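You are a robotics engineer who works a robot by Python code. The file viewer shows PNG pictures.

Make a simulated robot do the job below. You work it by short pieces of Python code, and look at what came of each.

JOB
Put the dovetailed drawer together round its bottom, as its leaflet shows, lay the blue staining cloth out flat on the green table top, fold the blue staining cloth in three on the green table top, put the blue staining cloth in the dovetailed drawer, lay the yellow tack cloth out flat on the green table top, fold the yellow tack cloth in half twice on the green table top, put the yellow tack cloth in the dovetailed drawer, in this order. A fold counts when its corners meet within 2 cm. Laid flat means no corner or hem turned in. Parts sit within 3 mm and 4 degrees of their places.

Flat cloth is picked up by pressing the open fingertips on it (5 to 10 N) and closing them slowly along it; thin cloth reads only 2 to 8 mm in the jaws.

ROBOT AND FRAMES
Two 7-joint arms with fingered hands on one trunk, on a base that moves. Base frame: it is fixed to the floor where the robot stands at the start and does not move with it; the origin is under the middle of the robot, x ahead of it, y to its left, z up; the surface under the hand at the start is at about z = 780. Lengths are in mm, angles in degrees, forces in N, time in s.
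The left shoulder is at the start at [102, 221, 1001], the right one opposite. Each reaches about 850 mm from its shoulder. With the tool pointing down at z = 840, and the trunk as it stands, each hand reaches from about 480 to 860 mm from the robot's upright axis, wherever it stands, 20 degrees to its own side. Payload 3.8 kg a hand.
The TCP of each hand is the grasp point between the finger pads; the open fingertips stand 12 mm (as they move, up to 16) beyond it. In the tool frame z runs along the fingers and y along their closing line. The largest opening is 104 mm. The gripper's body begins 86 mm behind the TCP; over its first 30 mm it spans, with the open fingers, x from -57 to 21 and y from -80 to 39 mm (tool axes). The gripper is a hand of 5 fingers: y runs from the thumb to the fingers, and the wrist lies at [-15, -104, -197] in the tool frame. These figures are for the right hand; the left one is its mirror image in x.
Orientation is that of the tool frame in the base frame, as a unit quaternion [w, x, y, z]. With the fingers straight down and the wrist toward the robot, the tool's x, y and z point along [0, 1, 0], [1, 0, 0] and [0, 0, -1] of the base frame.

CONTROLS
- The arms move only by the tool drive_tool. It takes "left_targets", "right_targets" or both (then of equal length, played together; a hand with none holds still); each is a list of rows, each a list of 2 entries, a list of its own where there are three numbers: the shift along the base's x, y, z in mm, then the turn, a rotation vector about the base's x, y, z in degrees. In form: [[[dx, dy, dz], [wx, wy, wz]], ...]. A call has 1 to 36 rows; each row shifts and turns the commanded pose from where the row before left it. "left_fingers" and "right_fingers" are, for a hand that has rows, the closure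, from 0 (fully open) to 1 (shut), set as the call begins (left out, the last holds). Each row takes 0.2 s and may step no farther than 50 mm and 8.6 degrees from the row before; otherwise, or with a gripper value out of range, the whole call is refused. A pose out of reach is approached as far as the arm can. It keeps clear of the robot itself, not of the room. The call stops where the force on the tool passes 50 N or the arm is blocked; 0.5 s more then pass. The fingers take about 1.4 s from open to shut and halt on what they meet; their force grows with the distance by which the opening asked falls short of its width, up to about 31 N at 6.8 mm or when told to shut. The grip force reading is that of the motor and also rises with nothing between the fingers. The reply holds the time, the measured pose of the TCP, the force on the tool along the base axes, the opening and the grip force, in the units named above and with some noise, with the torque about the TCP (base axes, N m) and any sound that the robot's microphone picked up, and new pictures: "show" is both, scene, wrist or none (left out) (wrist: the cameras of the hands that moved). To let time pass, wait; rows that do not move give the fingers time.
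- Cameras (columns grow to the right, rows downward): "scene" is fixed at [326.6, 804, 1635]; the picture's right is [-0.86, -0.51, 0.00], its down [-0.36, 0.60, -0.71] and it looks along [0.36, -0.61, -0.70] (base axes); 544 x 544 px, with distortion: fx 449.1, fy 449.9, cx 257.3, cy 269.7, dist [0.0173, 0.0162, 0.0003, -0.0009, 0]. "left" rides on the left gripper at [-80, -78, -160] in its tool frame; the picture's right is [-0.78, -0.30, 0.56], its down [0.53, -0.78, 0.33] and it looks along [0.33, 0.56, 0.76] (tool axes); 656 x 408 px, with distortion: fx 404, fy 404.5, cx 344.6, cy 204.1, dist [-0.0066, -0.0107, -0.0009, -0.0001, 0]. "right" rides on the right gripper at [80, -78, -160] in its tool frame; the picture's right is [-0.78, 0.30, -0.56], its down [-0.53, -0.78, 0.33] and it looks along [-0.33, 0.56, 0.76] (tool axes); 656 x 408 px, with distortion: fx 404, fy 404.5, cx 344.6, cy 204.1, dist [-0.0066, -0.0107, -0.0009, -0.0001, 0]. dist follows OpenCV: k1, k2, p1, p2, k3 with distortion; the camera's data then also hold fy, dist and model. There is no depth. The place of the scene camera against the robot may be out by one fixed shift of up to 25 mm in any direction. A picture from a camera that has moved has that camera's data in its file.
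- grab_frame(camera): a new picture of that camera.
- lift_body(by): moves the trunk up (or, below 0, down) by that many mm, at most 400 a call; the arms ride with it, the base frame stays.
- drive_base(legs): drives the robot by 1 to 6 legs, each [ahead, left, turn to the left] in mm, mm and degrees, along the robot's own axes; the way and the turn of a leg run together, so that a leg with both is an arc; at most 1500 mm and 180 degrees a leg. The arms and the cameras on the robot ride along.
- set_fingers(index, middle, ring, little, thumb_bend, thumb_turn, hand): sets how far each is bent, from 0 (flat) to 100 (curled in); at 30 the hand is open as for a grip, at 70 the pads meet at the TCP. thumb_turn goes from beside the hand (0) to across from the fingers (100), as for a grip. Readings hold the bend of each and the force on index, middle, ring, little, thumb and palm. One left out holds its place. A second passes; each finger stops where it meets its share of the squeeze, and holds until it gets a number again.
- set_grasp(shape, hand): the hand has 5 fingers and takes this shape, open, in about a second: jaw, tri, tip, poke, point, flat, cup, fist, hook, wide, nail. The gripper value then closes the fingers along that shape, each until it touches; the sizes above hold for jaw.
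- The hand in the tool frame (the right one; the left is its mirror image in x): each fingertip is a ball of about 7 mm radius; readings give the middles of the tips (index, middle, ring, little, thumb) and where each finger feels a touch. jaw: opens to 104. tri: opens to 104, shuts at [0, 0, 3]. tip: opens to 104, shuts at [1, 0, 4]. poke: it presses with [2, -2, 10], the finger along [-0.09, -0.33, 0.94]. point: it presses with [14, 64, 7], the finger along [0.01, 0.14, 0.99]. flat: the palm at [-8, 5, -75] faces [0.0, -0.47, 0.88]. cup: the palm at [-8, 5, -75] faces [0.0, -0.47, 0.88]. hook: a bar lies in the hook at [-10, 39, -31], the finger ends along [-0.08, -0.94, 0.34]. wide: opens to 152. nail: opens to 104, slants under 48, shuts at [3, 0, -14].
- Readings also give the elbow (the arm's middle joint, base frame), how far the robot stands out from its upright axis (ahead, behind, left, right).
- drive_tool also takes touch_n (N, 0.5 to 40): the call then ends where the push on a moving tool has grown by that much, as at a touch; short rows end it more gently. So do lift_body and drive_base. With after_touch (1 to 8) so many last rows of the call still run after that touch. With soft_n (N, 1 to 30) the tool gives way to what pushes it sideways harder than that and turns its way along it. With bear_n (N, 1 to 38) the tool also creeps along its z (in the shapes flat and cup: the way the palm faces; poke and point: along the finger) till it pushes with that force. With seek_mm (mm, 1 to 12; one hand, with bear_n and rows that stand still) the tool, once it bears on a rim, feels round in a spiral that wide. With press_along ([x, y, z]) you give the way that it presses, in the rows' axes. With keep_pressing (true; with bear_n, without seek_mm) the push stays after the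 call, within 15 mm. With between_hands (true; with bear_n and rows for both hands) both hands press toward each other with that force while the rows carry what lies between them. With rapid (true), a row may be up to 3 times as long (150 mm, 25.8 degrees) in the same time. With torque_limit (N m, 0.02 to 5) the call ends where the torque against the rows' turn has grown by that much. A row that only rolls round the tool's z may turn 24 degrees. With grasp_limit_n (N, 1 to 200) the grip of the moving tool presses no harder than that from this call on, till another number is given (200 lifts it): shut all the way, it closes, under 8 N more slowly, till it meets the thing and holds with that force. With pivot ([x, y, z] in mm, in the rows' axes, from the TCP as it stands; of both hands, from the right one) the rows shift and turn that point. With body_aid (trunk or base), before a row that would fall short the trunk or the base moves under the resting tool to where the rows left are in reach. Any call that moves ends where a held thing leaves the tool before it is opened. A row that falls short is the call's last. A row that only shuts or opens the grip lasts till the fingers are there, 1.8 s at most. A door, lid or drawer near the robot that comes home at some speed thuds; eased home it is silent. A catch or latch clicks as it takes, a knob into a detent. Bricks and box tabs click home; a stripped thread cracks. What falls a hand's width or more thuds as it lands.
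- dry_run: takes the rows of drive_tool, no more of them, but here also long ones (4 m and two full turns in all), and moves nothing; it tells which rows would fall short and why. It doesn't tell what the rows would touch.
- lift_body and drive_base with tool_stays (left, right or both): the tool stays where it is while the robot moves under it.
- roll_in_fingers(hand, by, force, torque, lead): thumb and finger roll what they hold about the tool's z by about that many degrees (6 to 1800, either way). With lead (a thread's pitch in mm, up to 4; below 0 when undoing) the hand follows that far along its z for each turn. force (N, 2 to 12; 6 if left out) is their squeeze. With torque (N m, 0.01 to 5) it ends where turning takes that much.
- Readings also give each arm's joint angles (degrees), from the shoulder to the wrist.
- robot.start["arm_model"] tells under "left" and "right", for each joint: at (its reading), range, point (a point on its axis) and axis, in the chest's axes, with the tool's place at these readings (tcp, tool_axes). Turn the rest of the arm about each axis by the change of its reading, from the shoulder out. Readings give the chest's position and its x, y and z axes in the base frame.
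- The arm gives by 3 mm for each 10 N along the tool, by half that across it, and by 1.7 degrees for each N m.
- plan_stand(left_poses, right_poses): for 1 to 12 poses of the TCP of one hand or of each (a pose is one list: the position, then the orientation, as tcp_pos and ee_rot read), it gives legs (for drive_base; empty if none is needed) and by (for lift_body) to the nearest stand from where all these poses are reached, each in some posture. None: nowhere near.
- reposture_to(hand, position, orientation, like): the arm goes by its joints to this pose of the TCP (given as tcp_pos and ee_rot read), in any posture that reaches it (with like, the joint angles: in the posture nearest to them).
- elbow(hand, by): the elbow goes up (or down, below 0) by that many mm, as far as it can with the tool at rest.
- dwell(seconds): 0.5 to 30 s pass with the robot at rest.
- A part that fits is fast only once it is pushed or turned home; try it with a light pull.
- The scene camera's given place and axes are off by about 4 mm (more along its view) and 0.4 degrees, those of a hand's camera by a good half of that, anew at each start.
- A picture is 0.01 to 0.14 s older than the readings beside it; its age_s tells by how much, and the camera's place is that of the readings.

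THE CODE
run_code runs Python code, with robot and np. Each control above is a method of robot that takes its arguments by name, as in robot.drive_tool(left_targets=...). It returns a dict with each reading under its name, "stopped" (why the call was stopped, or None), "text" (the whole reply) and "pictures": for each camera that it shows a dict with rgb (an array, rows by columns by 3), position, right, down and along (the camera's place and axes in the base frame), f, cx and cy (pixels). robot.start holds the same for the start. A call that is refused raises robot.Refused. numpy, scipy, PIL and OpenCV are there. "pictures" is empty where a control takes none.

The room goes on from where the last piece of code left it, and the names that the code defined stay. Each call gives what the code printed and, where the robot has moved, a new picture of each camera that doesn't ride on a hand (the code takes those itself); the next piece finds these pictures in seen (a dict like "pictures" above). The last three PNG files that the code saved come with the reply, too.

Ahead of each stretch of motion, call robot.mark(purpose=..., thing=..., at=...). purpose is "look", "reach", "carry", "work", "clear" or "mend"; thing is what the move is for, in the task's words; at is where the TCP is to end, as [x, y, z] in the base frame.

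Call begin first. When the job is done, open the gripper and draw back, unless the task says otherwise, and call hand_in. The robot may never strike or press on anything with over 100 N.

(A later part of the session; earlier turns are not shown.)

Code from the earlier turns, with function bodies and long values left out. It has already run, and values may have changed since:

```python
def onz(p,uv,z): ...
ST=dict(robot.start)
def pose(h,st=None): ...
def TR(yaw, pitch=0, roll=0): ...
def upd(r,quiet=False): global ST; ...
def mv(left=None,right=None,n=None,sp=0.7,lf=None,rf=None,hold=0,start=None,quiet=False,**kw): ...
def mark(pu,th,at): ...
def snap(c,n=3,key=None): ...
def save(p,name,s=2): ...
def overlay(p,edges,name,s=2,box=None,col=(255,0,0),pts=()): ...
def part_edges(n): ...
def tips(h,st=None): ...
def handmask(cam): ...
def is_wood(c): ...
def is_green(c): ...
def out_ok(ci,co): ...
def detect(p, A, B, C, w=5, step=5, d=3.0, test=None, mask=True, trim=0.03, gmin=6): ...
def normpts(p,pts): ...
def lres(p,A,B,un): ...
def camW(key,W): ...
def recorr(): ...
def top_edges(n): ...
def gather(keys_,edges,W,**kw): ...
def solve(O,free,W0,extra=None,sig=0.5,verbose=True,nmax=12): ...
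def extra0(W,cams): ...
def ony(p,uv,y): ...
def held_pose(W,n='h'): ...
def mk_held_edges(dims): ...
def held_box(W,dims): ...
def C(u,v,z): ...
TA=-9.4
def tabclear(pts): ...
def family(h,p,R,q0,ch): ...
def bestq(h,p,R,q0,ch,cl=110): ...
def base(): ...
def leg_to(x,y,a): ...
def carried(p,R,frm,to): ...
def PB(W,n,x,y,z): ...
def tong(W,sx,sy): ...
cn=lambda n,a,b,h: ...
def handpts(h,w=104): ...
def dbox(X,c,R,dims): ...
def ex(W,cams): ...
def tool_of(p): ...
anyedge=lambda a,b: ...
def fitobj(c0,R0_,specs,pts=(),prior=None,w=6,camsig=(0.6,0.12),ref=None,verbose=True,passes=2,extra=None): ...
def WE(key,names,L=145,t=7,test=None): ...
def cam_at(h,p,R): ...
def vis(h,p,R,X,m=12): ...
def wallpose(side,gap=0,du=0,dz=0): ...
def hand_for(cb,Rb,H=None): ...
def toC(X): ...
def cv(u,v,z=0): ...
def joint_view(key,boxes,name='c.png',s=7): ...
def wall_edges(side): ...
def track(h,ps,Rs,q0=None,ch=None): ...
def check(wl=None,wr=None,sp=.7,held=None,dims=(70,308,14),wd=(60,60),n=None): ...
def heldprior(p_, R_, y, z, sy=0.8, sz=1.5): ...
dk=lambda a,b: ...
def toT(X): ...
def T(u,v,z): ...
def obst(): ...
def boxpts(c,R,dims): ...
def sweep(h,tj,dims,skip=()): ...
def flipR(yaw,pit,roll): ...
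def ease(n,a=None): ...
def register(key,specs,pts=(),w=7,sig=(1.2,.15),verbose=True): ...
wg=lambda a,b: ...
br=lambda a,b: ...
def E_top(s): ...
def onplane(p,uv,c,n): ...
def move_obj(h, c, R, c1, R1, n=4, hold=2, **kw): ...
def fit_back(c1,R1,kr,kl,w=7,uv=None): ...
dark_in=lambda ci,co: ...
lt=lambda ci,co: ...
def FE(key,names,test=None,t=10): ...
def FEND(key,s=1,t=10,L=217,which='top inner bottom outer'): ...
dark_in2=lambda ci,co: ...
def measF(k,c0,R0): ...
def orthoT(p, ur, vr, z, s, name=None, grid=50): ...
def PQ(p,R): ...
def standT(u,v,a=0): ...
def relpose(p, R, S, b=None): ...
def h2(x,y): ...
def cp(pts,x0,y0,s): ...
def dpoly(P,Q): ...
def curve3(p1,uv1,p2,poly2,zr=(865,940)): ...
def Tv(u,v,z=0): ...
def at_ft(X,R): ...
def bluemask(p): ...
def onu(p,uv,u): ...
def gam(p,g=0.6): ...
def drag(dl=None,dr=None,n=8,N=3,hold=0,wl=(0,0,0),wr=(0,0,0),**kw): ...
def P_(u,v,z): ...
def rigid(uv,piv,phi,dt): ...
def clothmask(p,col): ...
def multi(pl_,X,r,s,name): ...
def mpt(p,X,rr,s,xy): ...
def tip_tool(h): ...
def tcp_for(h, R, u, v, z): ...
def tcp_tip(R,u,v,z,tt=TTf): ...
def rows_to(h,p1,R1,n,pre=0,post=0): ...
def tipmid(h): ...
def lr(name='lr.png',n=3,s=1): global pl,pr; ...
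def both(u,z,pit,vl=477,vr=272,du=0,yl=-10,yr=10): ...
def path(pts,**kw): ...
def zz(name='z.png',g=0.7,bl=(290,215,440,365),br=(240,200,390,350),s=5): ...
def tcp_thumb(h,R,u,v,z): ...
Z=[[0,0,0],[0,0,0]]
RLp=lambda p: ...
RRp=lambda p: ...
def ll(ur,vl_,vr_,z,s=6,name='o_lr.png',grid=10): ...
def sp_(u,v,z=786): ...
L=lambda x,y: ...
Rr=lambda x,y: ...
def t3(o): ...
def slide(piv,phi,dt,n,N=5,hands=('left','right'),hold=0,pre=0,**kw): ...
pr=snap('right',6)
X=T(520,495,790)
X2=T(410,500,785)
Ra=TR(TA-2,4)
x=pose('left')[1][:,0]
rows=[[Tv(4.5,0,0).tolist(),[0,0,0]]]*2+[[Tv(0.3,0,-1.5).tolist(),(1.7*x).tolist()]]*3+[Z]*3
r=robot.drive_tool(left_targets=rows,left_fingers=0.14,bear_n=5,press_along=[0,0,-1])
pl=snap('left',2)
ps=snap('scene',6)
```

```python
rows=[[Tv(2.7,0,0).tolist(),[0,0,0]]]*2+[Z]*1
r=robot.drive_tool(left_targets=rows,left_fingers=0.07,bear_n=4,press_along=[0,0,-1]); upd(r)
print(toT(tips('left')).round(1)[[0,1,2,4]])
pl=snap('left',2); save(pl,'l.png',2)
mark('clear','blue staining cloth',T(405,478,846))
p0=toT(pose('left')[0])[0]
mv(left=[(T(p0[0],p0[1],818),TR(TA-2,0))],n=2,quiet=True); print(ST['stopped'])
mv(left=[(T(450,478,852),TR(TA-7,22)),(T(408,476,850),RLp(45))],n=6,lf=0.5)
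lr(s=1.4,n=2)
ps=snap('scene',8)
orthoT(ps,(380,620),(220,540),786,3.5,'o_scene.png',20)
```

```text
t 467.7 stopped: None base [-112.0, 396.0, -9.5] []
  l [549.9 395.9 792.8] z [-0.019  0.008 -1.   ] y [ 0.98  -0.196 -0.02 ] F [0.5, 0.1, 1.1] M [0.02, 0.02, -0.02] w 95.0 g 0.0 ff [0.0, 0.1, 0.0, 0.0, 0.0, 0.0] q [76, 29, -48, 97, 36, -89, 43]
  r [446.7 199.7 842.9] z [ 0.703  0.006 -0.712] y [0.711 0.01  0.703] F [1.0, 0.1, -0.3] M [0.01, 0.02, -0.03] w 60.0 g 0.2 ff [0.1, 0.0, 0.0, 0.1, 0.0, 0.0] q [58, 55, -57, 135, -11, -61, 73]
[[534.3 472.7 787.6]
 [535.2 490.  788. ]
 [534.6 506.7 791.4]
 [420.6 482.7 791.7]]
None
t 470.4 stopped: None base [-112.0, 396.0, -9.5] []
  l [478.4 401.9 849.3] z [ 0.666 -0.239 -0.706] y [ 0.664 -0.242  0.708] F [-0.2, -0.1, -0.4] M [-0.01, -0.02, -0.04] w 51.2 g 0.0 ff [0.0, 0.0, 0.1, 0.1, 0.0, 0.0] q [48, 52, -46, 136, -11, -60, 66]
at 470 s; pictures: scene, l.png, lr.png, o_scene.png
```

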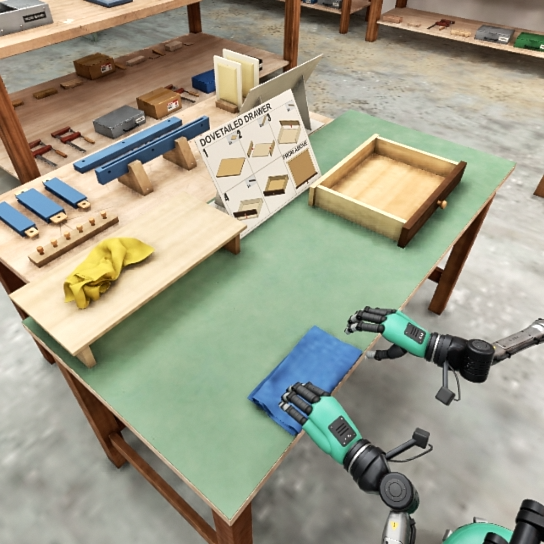

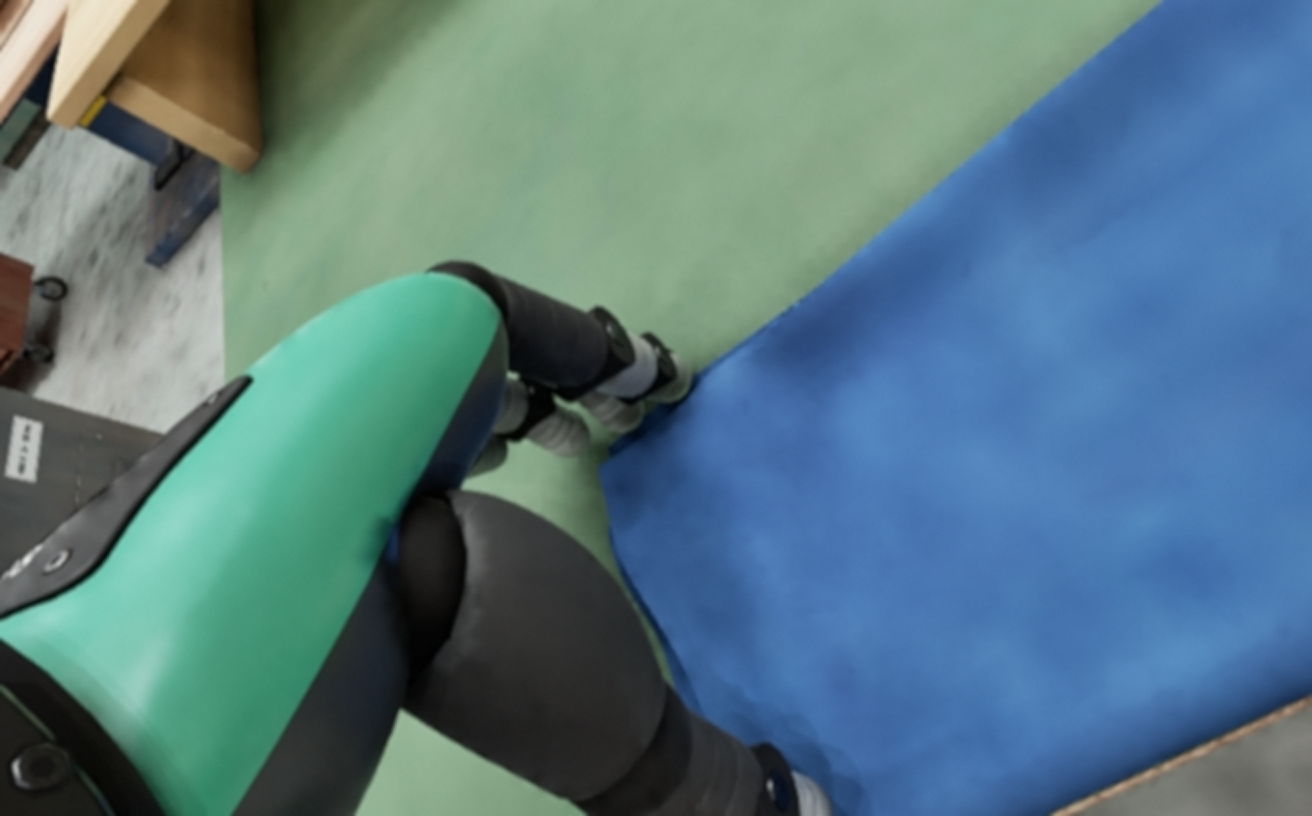

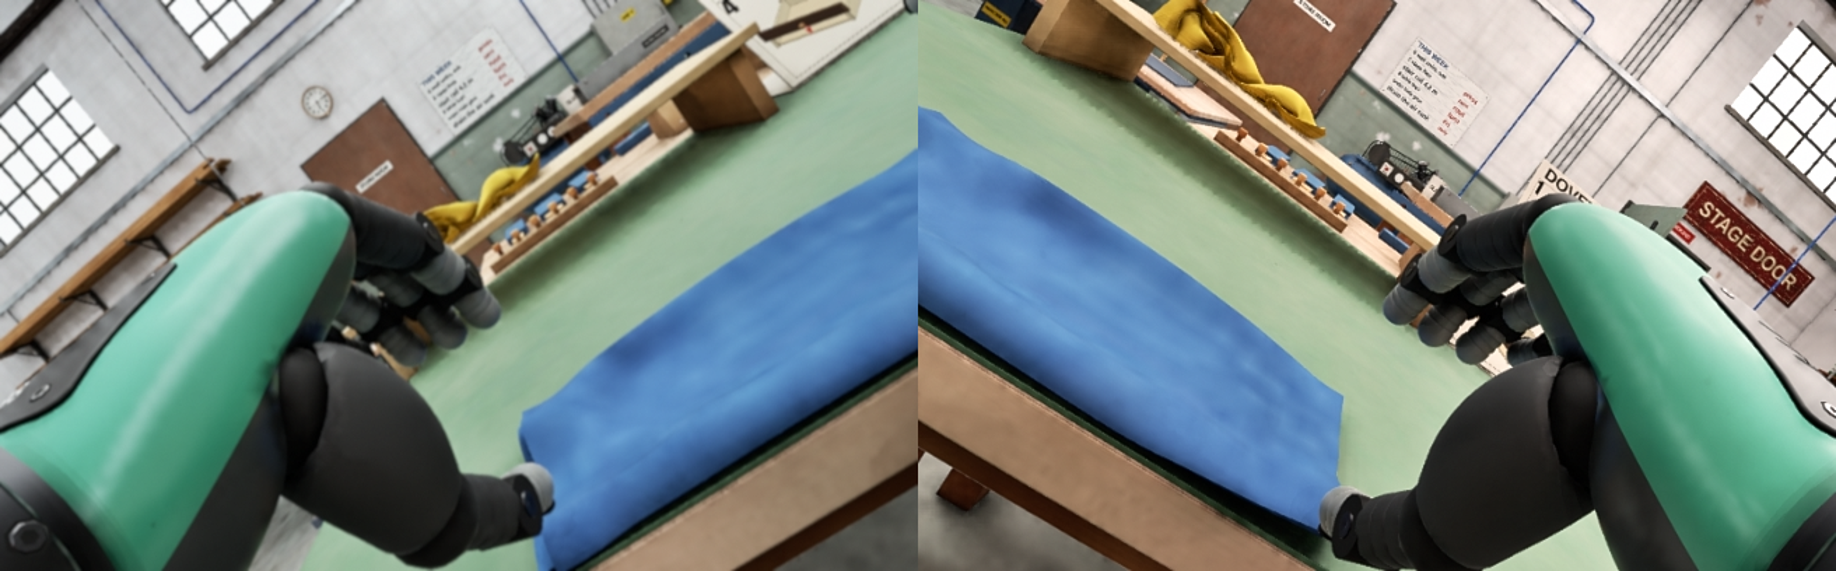

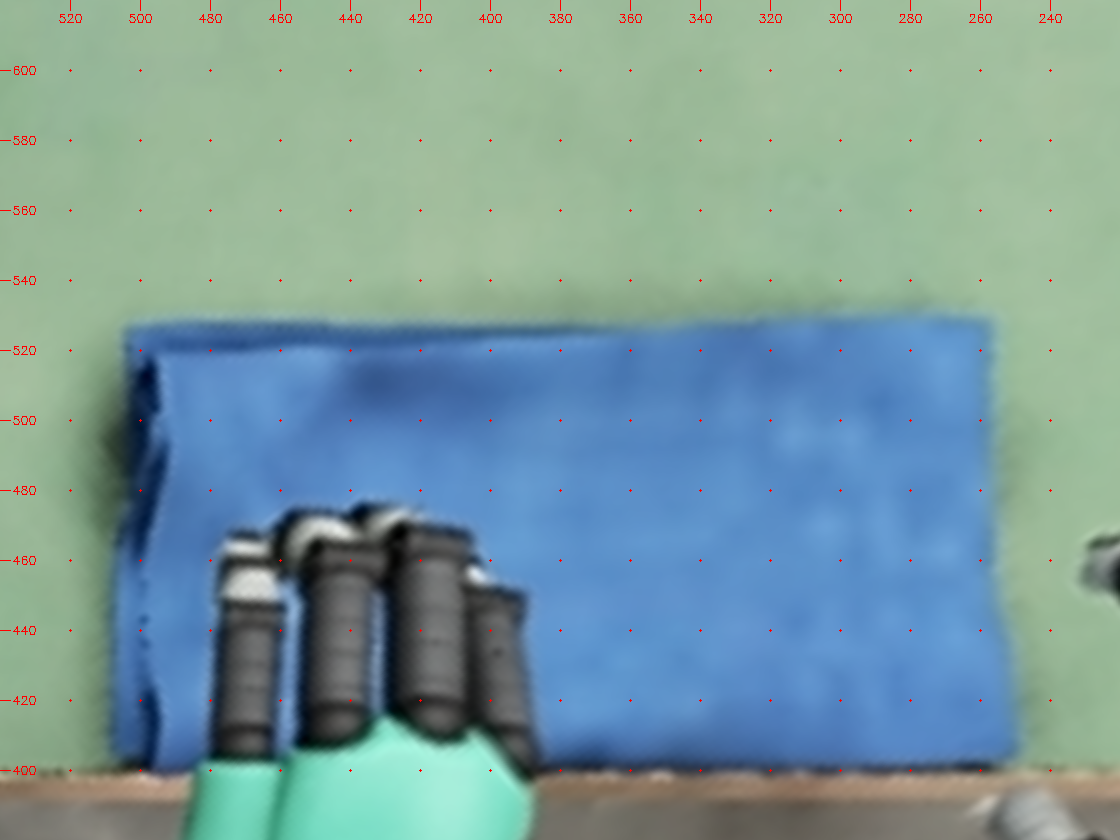

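```python
ps=snap('scene',16); pl=snap('left',6); pr=snap('right',6)
X=T(505,498,790)
multi([ps,pl,pr],X,[18,40,40],560,'mA.png')
print('top hinge',t3([(pl,L(525,411)),(pr,Rr(940,112)),(ps,sp_(519,496))]))
print('top hinge',t3([(pl,L(525,411)),(ps,sp_(519,496))]))
print(toT(onz(ps,sp_(526,504),782)))
```

```text
top hinge (array([516.2, 498. , 795.5]), [[-1.5, 3.8], [2.1, 0.2], [0.4, -1.0]])
top hinge (array([516.8, 497.6, 795.5]), [[-1.1, 3.2], [0.3, -1.3]])
[[527.57354703 502.31622793 782.        ]]
at 470 s; pictures: mA.png
```

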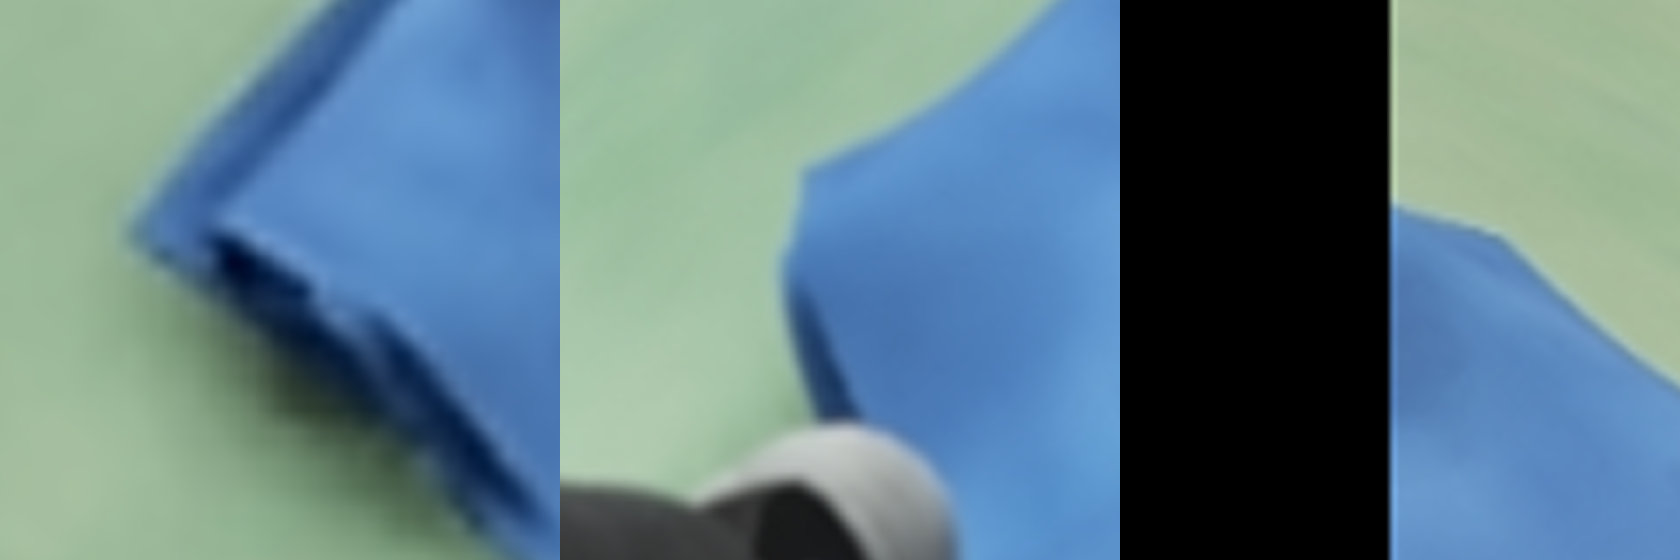

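```python
mark('work','blue staining cloth',T(458,496,794))
Ra=TR(TA-8,0.5)
mv(left=[(T(440,488,846),TR(TA-9,22)),(T(459,496,820),TR(TA-8,4)),(T(461,496.5,801),Ra)],n=7,lf=0.21)
print(toT(tips('left')).round(1)[[0,1,2,4]])
pl=snap('left',3); save(pl,'l.png',2)
orthoT(pl,(390,470),(460,540),783,10,'o_l.png',10)
```

```text
t 472.3 stopped: None base [-112.0, 396.0, -9.5] []
  l [535.1 416.2 801.7] z [ 0.006 -0.001 -1.   ] y [ 0.954 -0.299  0.006] F [-0.3, 0.2, -0.6] M [-0.01, 0.0, -0.02] w 81.3 g 0.2 ff [0.0, 0.0, 0.0, 0.0, 0.0, 0.0] q [74, 36, -47, 103, 41, -86, 39]
[[506.8 486.  798.3]
 [508.4 502.2 797.8]
 [511.6 519.6 802.3]
 [411.7 504.7 798.4]]
at 472 s; pictures: scene, l.png, o_l.png
```

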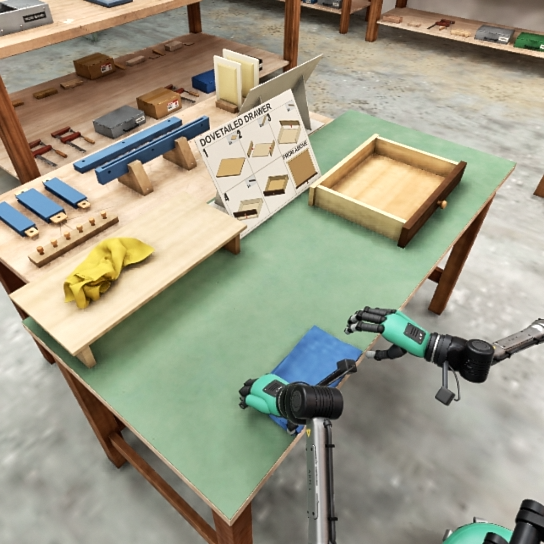

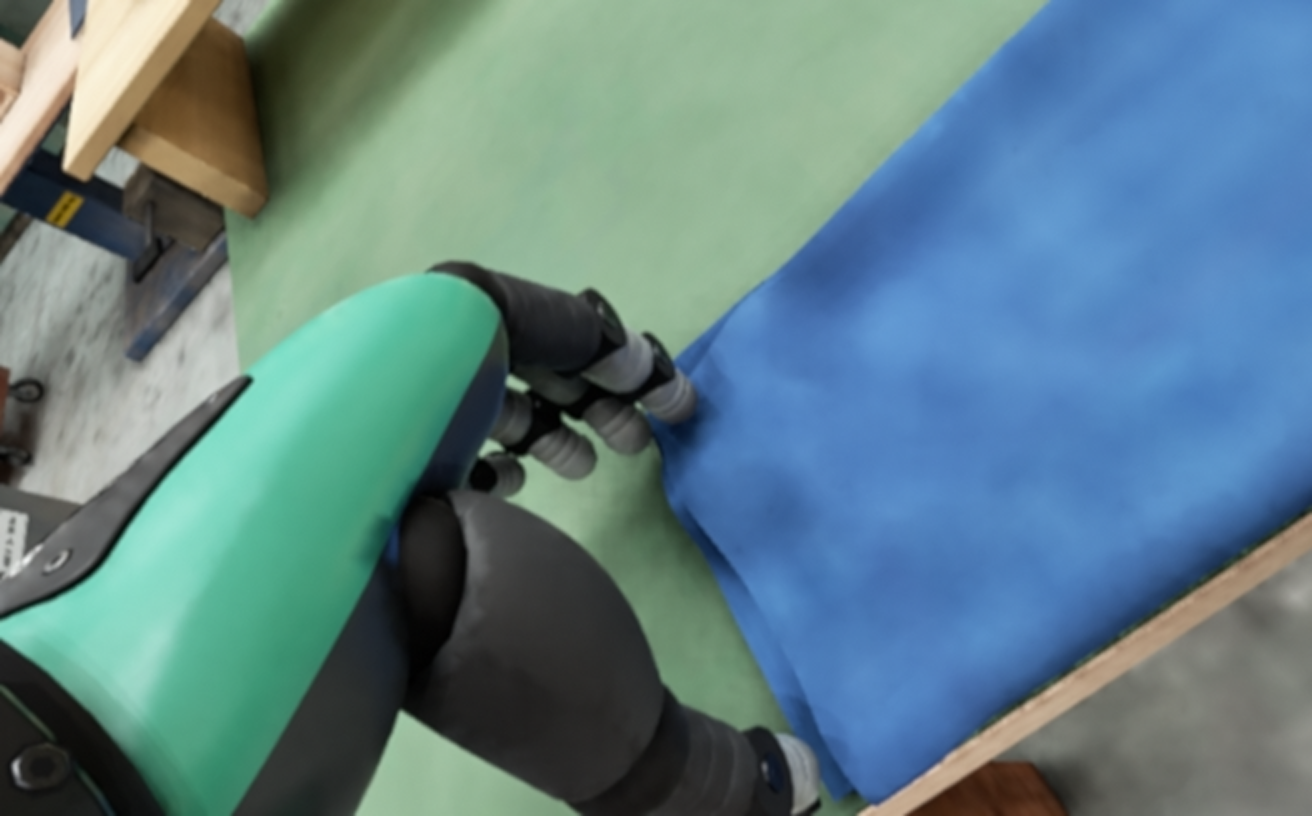

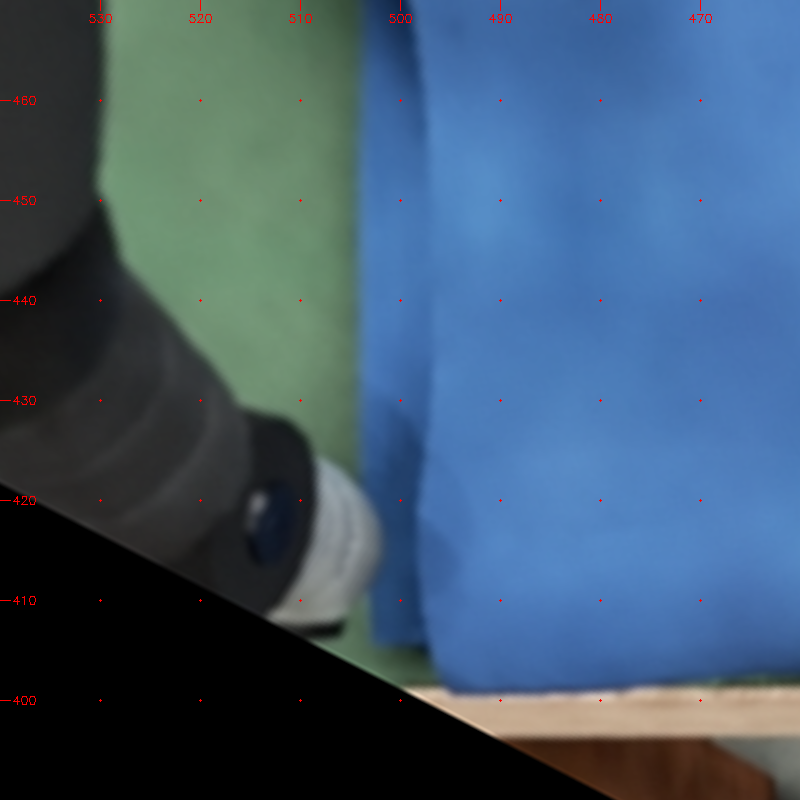

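```python
r=robot.drive_tool(left_targets=[[Tv(1.5,-2,-2).tolist(),[0,0,0]]]*2+[Z]*3,bear_n=5,press_along=[0,0,-1]); upd(r)
print(toT(tips('left')).round(1)[[0,1,2,4]])
r=robot.drive_tool(left_targets=[[Tv(-1.5,0,0).tolist(),[0,0,0]]]*2+[Z],left_fingers=0.12,bear_n=5,press_along=[0,0,-1]); upd(r)
print(toT(tips('left')).round(1)[[0,1,2,4]])
pl=snap('left',2); save(pl,'l.png',2)
mark('clear','blue staining cloth',T(405,476,850))
p0=toT(pose('left')[0])[0]
mv(left=[(T(p0[0],p0[1],818),TR(TA-8,0))],n=2,quiet=True); print(ST['stopped'])
mv(left=[(T(445,484,852),TR(TA-9,22)),(T(408,476,850),RLp(45))],n=6,lf=0.5)
lr(s=1.4,n=2)
ps=snap('scene',12)
orthoT(ps,(380,620),(220,540),786,3.5,'o_scene.png',20)
```

```text
t 473.8 stopped: None base [-112.0, 396.0, -9.6] []
  l [537.7 410.4 792.5] z [ 0.016 -0.008 -1.   ] y [ 0.954 -0.301  0.018] F [0.1, -0.2, 3.9] M [-0.03, -0.14, 0.03] w 81.1 g 0.1 ff [0.0, 0.1, 0.0, 0.1, 0.1, 0.0] q [74, 36, -47, 102, 40, -84, 39]
  r [446.4 199.6 842.7] z [ 0.703  0.006 -0.712] y [0.711 0.01  0.703] F [0.7, 0.1, -0.3] M [0.02, -0.01, 0.03] w 60.0 g 0.1 ff [0.1, 0.0, 0.0, 0.0, 0.0, 0.0] q [58, 55, -57, 135, -11, -61, 73]
[[510.4 480.6 789.7]
 [512.  496.8 789.1]
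 [515.1 514.3 793.6]
 [415.3 499.5 788.6]]
t 475.0 stopped: None base [-112.0, 396.0, -9.5] []
  l [535.4 411.6 795.5] z [ 0.015 -0.007 -1.   ] y [ 0.954 -0.301  0.016] F [-0.3, 0.7, 9.0] M [0.03, 0.11, 0.0] w 92.2 g 15.5 ff [0.1, 0.0, 0.0, 0.0, 0.1, 0.0] q [74, 36, -47, 103, 40, -85, 39]
  r [446.  199.7 843.4] z [ 0.705  0.005 -0.709] y [0.709 0.009 0.705] F [0.6, 0.6, 1.1] M [0.07, -0.02, 0.0] w 60.0 g 0.0 ff [0.0, 0.0, 0.0, 0.0, 0.0, 0.1] q [58, 55, -57, 135, -11, -61, 73]
[[507.1 480.9 790.7]
 [511.7 497.8 791.8]
 [512.9 514.4 796. ]
 [421.6 499.4 788.8]]
stopped in row 2 (left hand): the held thing left the tool; the commanded pose is now the measured one
t 478.4 stopped: None base [-112.0, 396.0, -9.5] []
  l [481.4 403.2 851.3] z [ 0.669 -0.234 -0.705] y [ 0.664 -0.238  0.709] F [0.8, -0.5, -0.5] M [0.02, -0.01, 0.0] w 51.6 g 0.2 ff [0.0, 0.0, 0.0, 0.0, 0.1, 0.0] q [49, 52, -46, 136, -11, -60, 66]
at 478 s; pictures: scene, l.png, lr.png, o_scene.png
```

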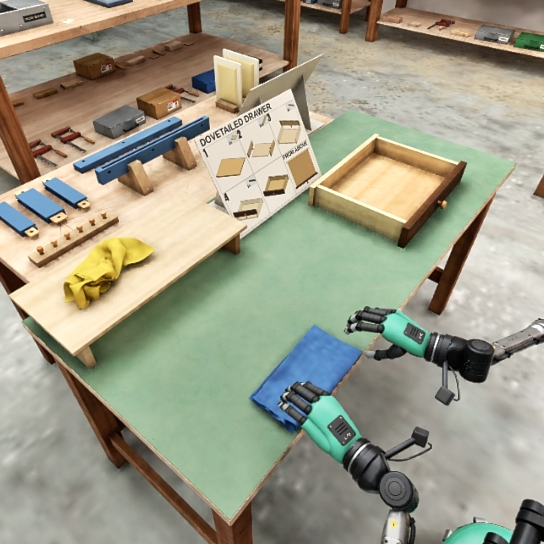

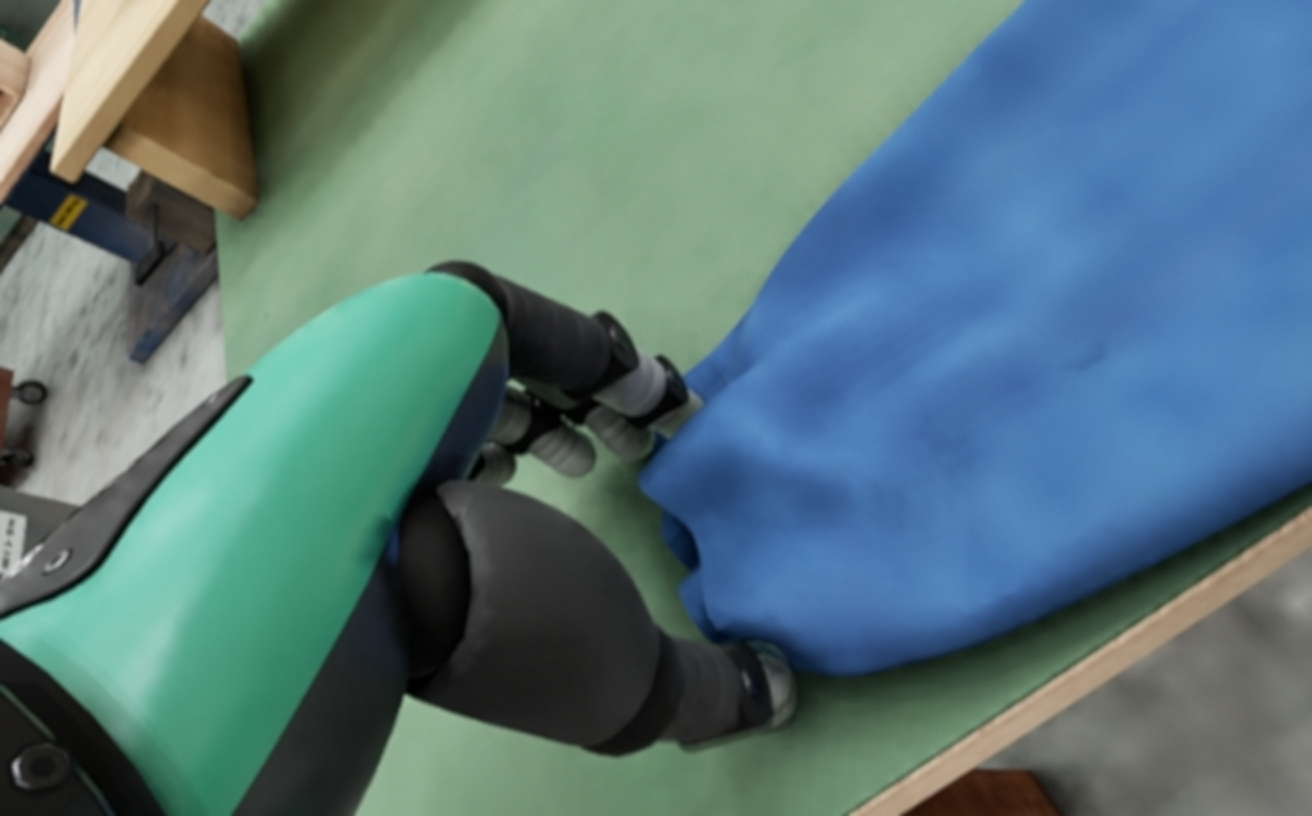

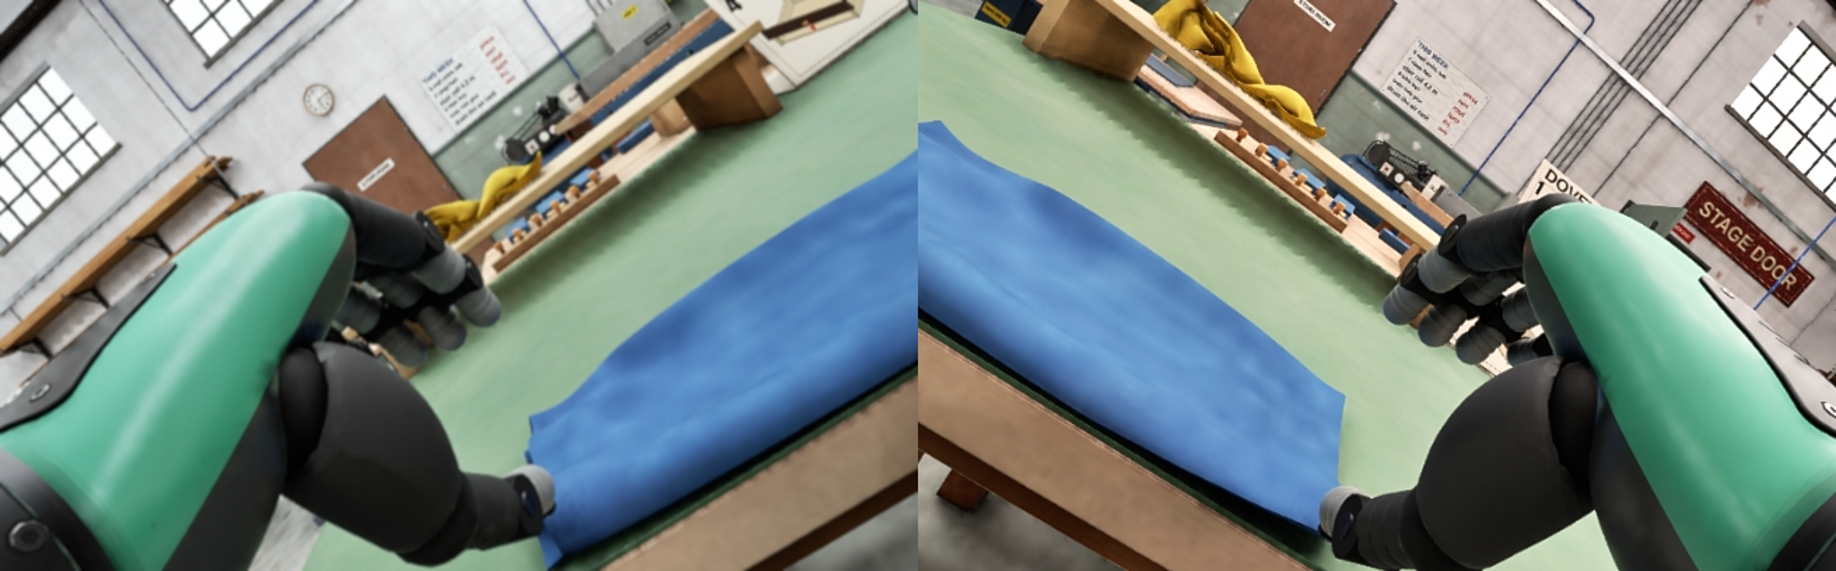

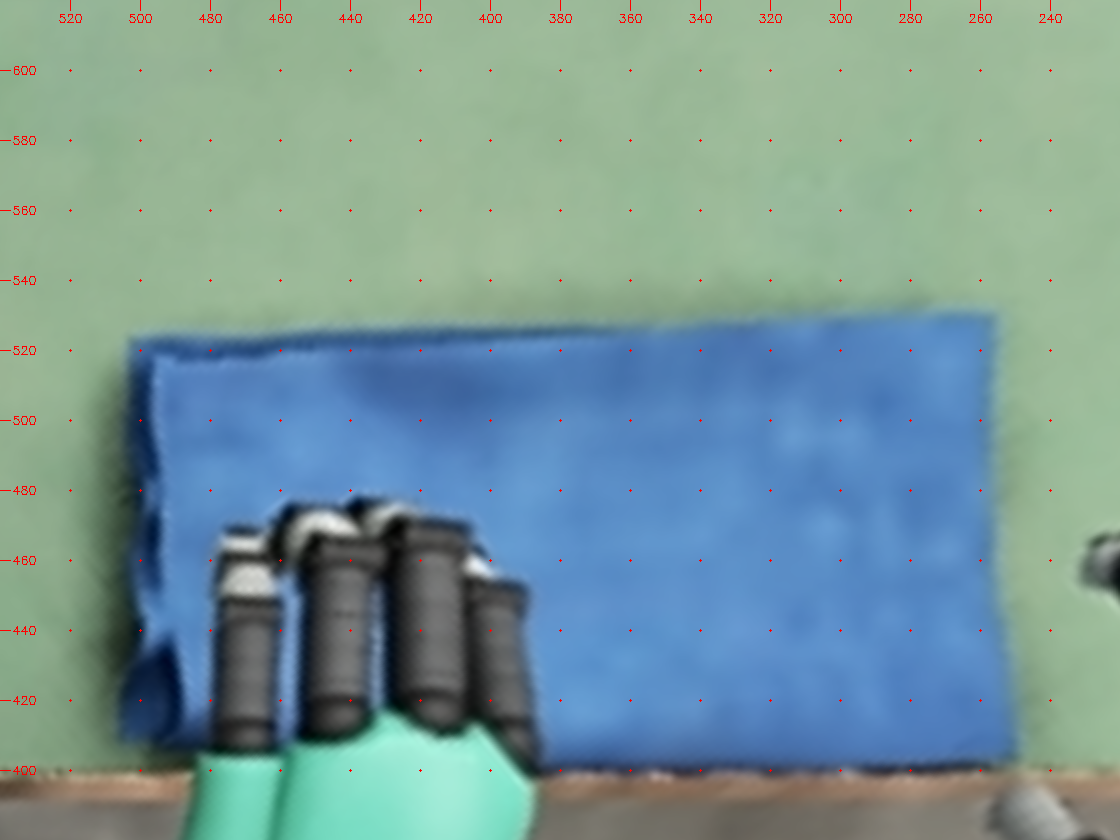

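```python
ps=snap('scene',16); pl=snap('left',6); pr=snap('right',6)
X=T(505,498,790)
multi([ps,pl,pr],X,[18,40,40],560,'mA.png')
print('top hinge',t3([(pl,L(530,416)),(pr,Rr(940,121)),(ps,sp_(517.5,496))]))
print(toT(onz(ps,sp_(523,503),782)))
multi([ps,pl],T(425,498,790),[18,55],700,'mD.png')
```

```text
top hinge (array([516.2, 496.8, 791.5]), [[-0.5, 3.3], [1.7, -0.6], [0.2, -0.8]])
[[524.55924932 501.31146203 782.        ]]
at 478 s; pictures: mA.png, mD.png
```

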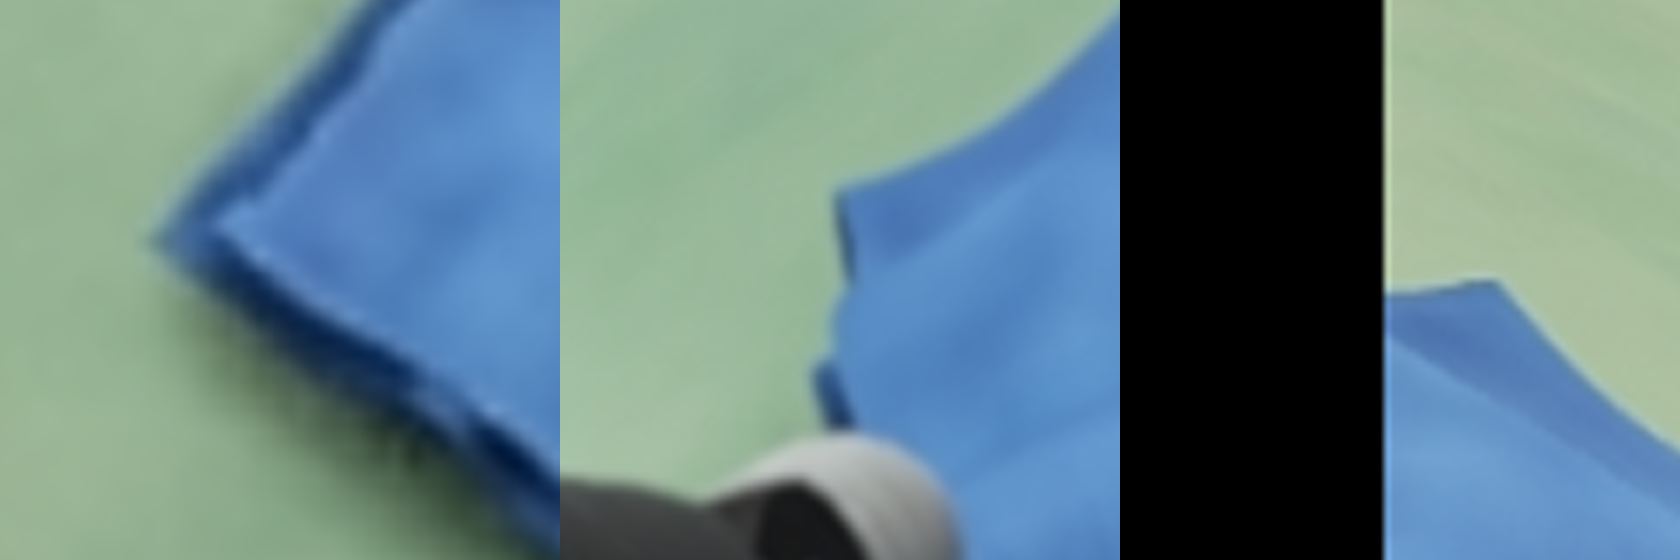

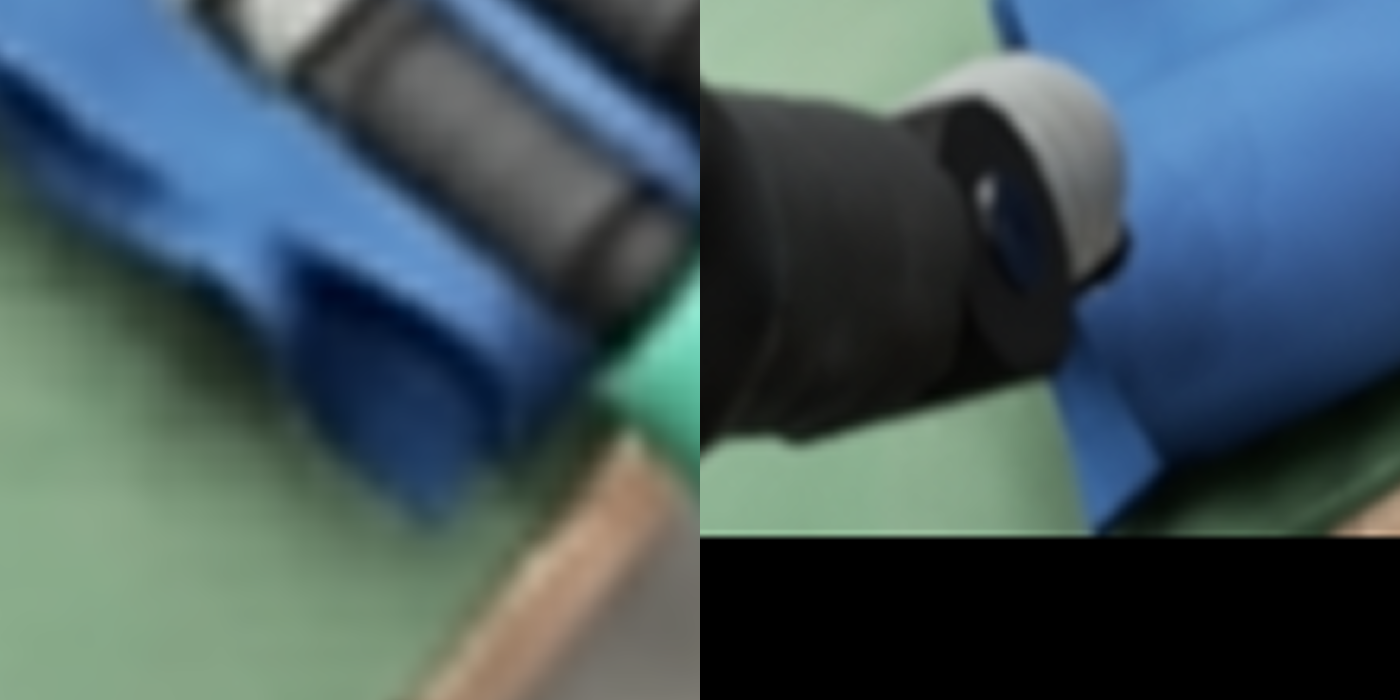

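```python
mark('reach','blue staining cloth',T(420,474,787))
upd(robot.set_fingers(index=68,middle=68,ring=45,little=45,thumb_bend=27,hand='left'))
upd(robot.set_fingers(index=68,middle=68,ring=45,little=45,thumb_bend=27,hand='right'))
RL5,RR5=RLp(50),RRp(50)
pL=tcp_tip(RL5,431,474,797); pR=tcp_tip(RR5,426,271,797)
mv(left=[(pL+Tv(-6,0,20),RL5),(pL,RL5)],right=[(pR+Tv(-4,0,20),RR5),(pR,RR5)],n=5)
print(toT(tips('left')).round(1)); print(toT(tips('right')).round(1))
lr(s=1.4,n=1)
```

```text
t 479.6 stopped: None base [-112.0, 396.0, -9.5] []
  l [481.5 403.3 851.1] z [ 0.667 -0.234 -0.707] y [ 0.666 -0.238  0.707] F [0.6, -0.3, 0.0] M [0.03, 0.01, -0.01] w 59.9 g 0.1 ff [0.0, 0.0, 0.0, 0.1, 0.0, 0.1] q [49, 52, -46, 136, -11, -60, 66]
  r [446.3 199.7 843. ] z [ 0.703  0.006 -0.712] y [0.711 0.01  0.703] F [-0.3, -0.8, 0.1] M [-0.04, 0.0, -0.02] w 60.0 g 0.0 ff [0.0, 0.0, 0.0, 0.0, 0.0, 0.0] q [58, 55, -57, 135, -11, -61, 73]
t 480.9 stopped: None base [-112.0, 396.0, -9.5] []
  l [481.5 403.3 851.1] z [ 0.667 -0.234 -0.707] y [ 0.666 -0.238  0.707] F [-0.3, -0.3, 0.0] M [0.01, 0.0, 0.02] w 56.5 g 0.1 ff [0.1, 0.0, 0.0, 0.0, 0.0, 0.0] q [49, 52, -46, 136, -11, -60, 66]
  r [446.3 199.6 843. ] z [ 0.703  0.006 -0.712] y [0.711 0.01  0.703] F [0.5, 0.7, 0.4] M [-0.04, -0.01, 0.01] w 62.2 g 0.0 ff [0.0, 0.1, 0.0, 0.0, 0.0, 0.1] q [58, 55, -57, 135, -11, -61, 73]
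t 482.3 stopped: None base [-112.0, 396.0, -9.5] []
  l [493.1 398.8 790.8] z [ 0.723 -0.258 -0.641] y [ 0.604 -0.215  0.767] F [0.1, 0.0, 0.0] M [0.01, -0.01, -0.01] w 56.5 g 0.1 ff [0.0, 0.1, 0.0, 0.0, 0.1, 0.0] q [40, 49, -49, 128, -32, -51, 77]
  r [455.9 199.8 791.2] z [ 0.763  0.009 -0.646] y [0.646 0.003 0.763] F [0.1, -1.2, -0.8] M [0.01, -0.01, -0.02] w 56.6 g 0.0 ff [0.0, 0.0, 0.0, 0.0, 0.0, 0.0] q [49, 53, -59, 128, -31, -54, 83]
[[429.6 466.8 794.9]
 [432.9 483.2 795.4]
 [451.6 496.7 821.6]
 [447.  512.8 830.1]
 [384.9 485.3 743. ]]
[[425.2 279.  797. ]
 [428.1 262.3 795.7]
 [446.5 249.2 822.1]
 [441.9 232.9 830.7]
 [379.8 261.2 743.9]]
at 482 s; pictures: scene, lr.png
```

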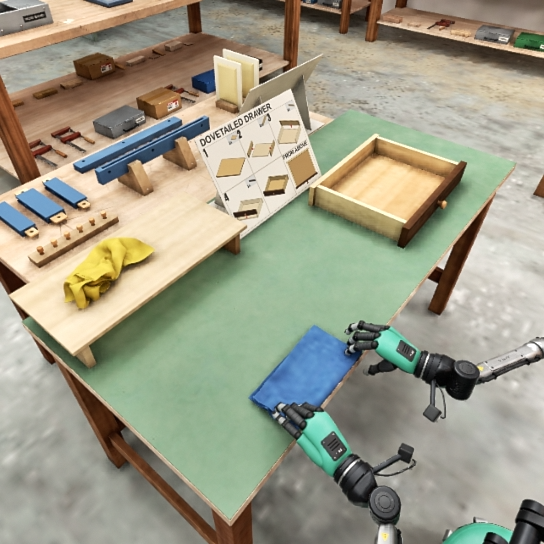

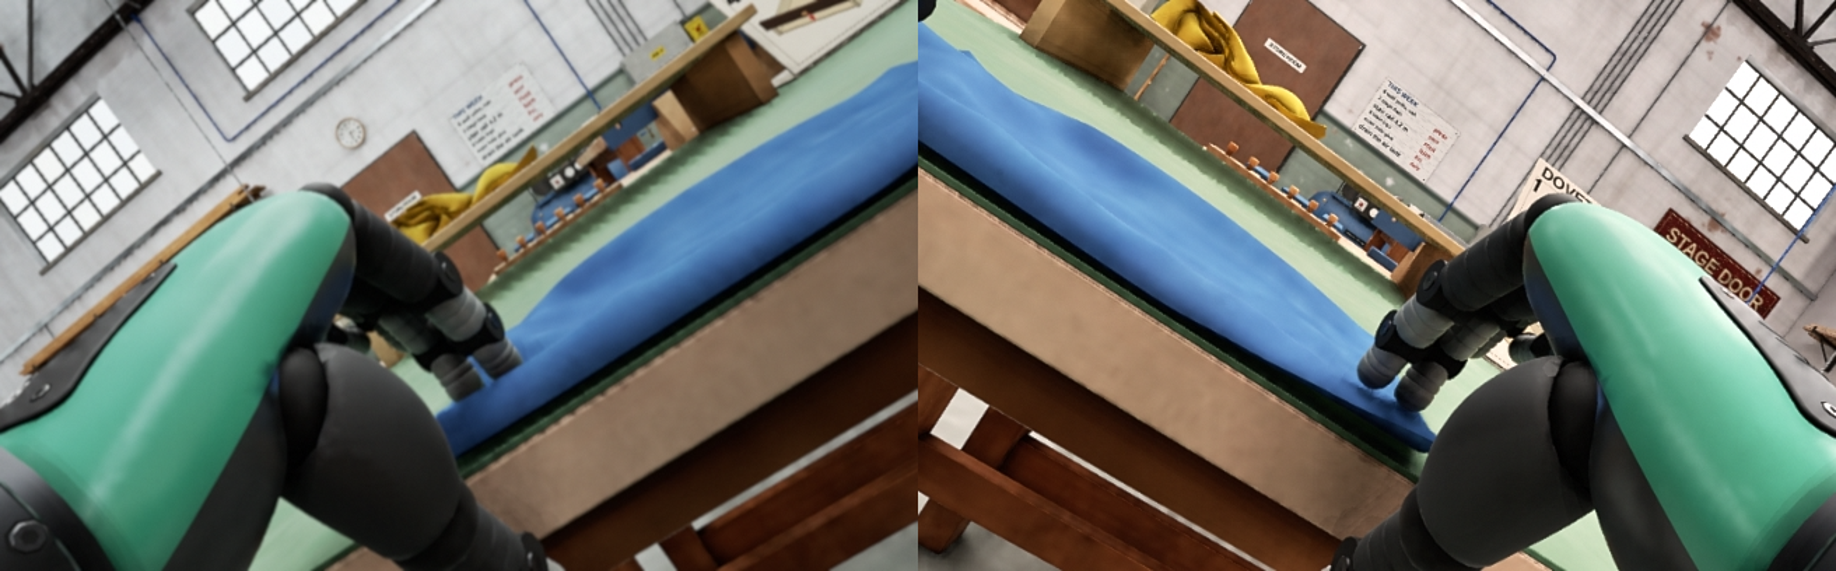

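```python
mark('work','blue staining cloth',T(393,474,786))
a={}
for h,R,v in (('left',RL5,474),('right',RR5,271)):
    tt=tip_tool(h); tt=(tt[0]+tt[1])/2
    a[h+'_targets']=rows_to(h,tcp_tip(R,402.5,v,tipmid(h)[2],tt),R,4,pre=4,post=0)
r=robot.drive_tool(bear_n=4,press_along=[0,0,-1],**a); upd(r)
print(toT(tips('left')).round(1)[[0,1,4]]); print(toT(tips('right')).round(1)[[0,1,4]])
lr(s=1.4,n=1); zz()
ps=snap('scene',3)
orthoT(ps,(360,560),(220,540),784,3.5,'o_scene.png',20)
```

```text
t 484.4 stopped: None base [-112.0, 396.0, -9.5] []
  l [464.1 403.5 784.6] z [ 0.724 -0.256 -0.64 ] y [ 0.603 -0.215  0.768] F [0.8, -0.5, 2.4] M [0.02, -0.03, -0.02] w 58.1 g 0.1 ff [0.0, 0.0, 0.0, 0.0, 0.0, 0.0] q [35, 51, -48, 132, -36, -52, 79]
  r [430.6 202.6 785. ] z [ 0.771  0.006 -0.636] y [0.636 0.008 0.771] F [0.9, -0.2, 2.8] M [0.0, -0.01, 0.01] w 58.7 g 0.0 ff [0.0, 0.0, 0.1, 0.0, 0.1, 0.0] q [45, 54, -59, 131, -36, -56, 85]
[[400.6 466.2 790.2]
 [404.4 482.7 791.8]
 [355.6 485.3 736.7]]
[[401.9 277.9 790.4]
 [403.5 261.4 790.7]
 [355.  259.7 737.3]]
at 484 s; pictures: scene, lr.png, z.png, o_scene.png
```

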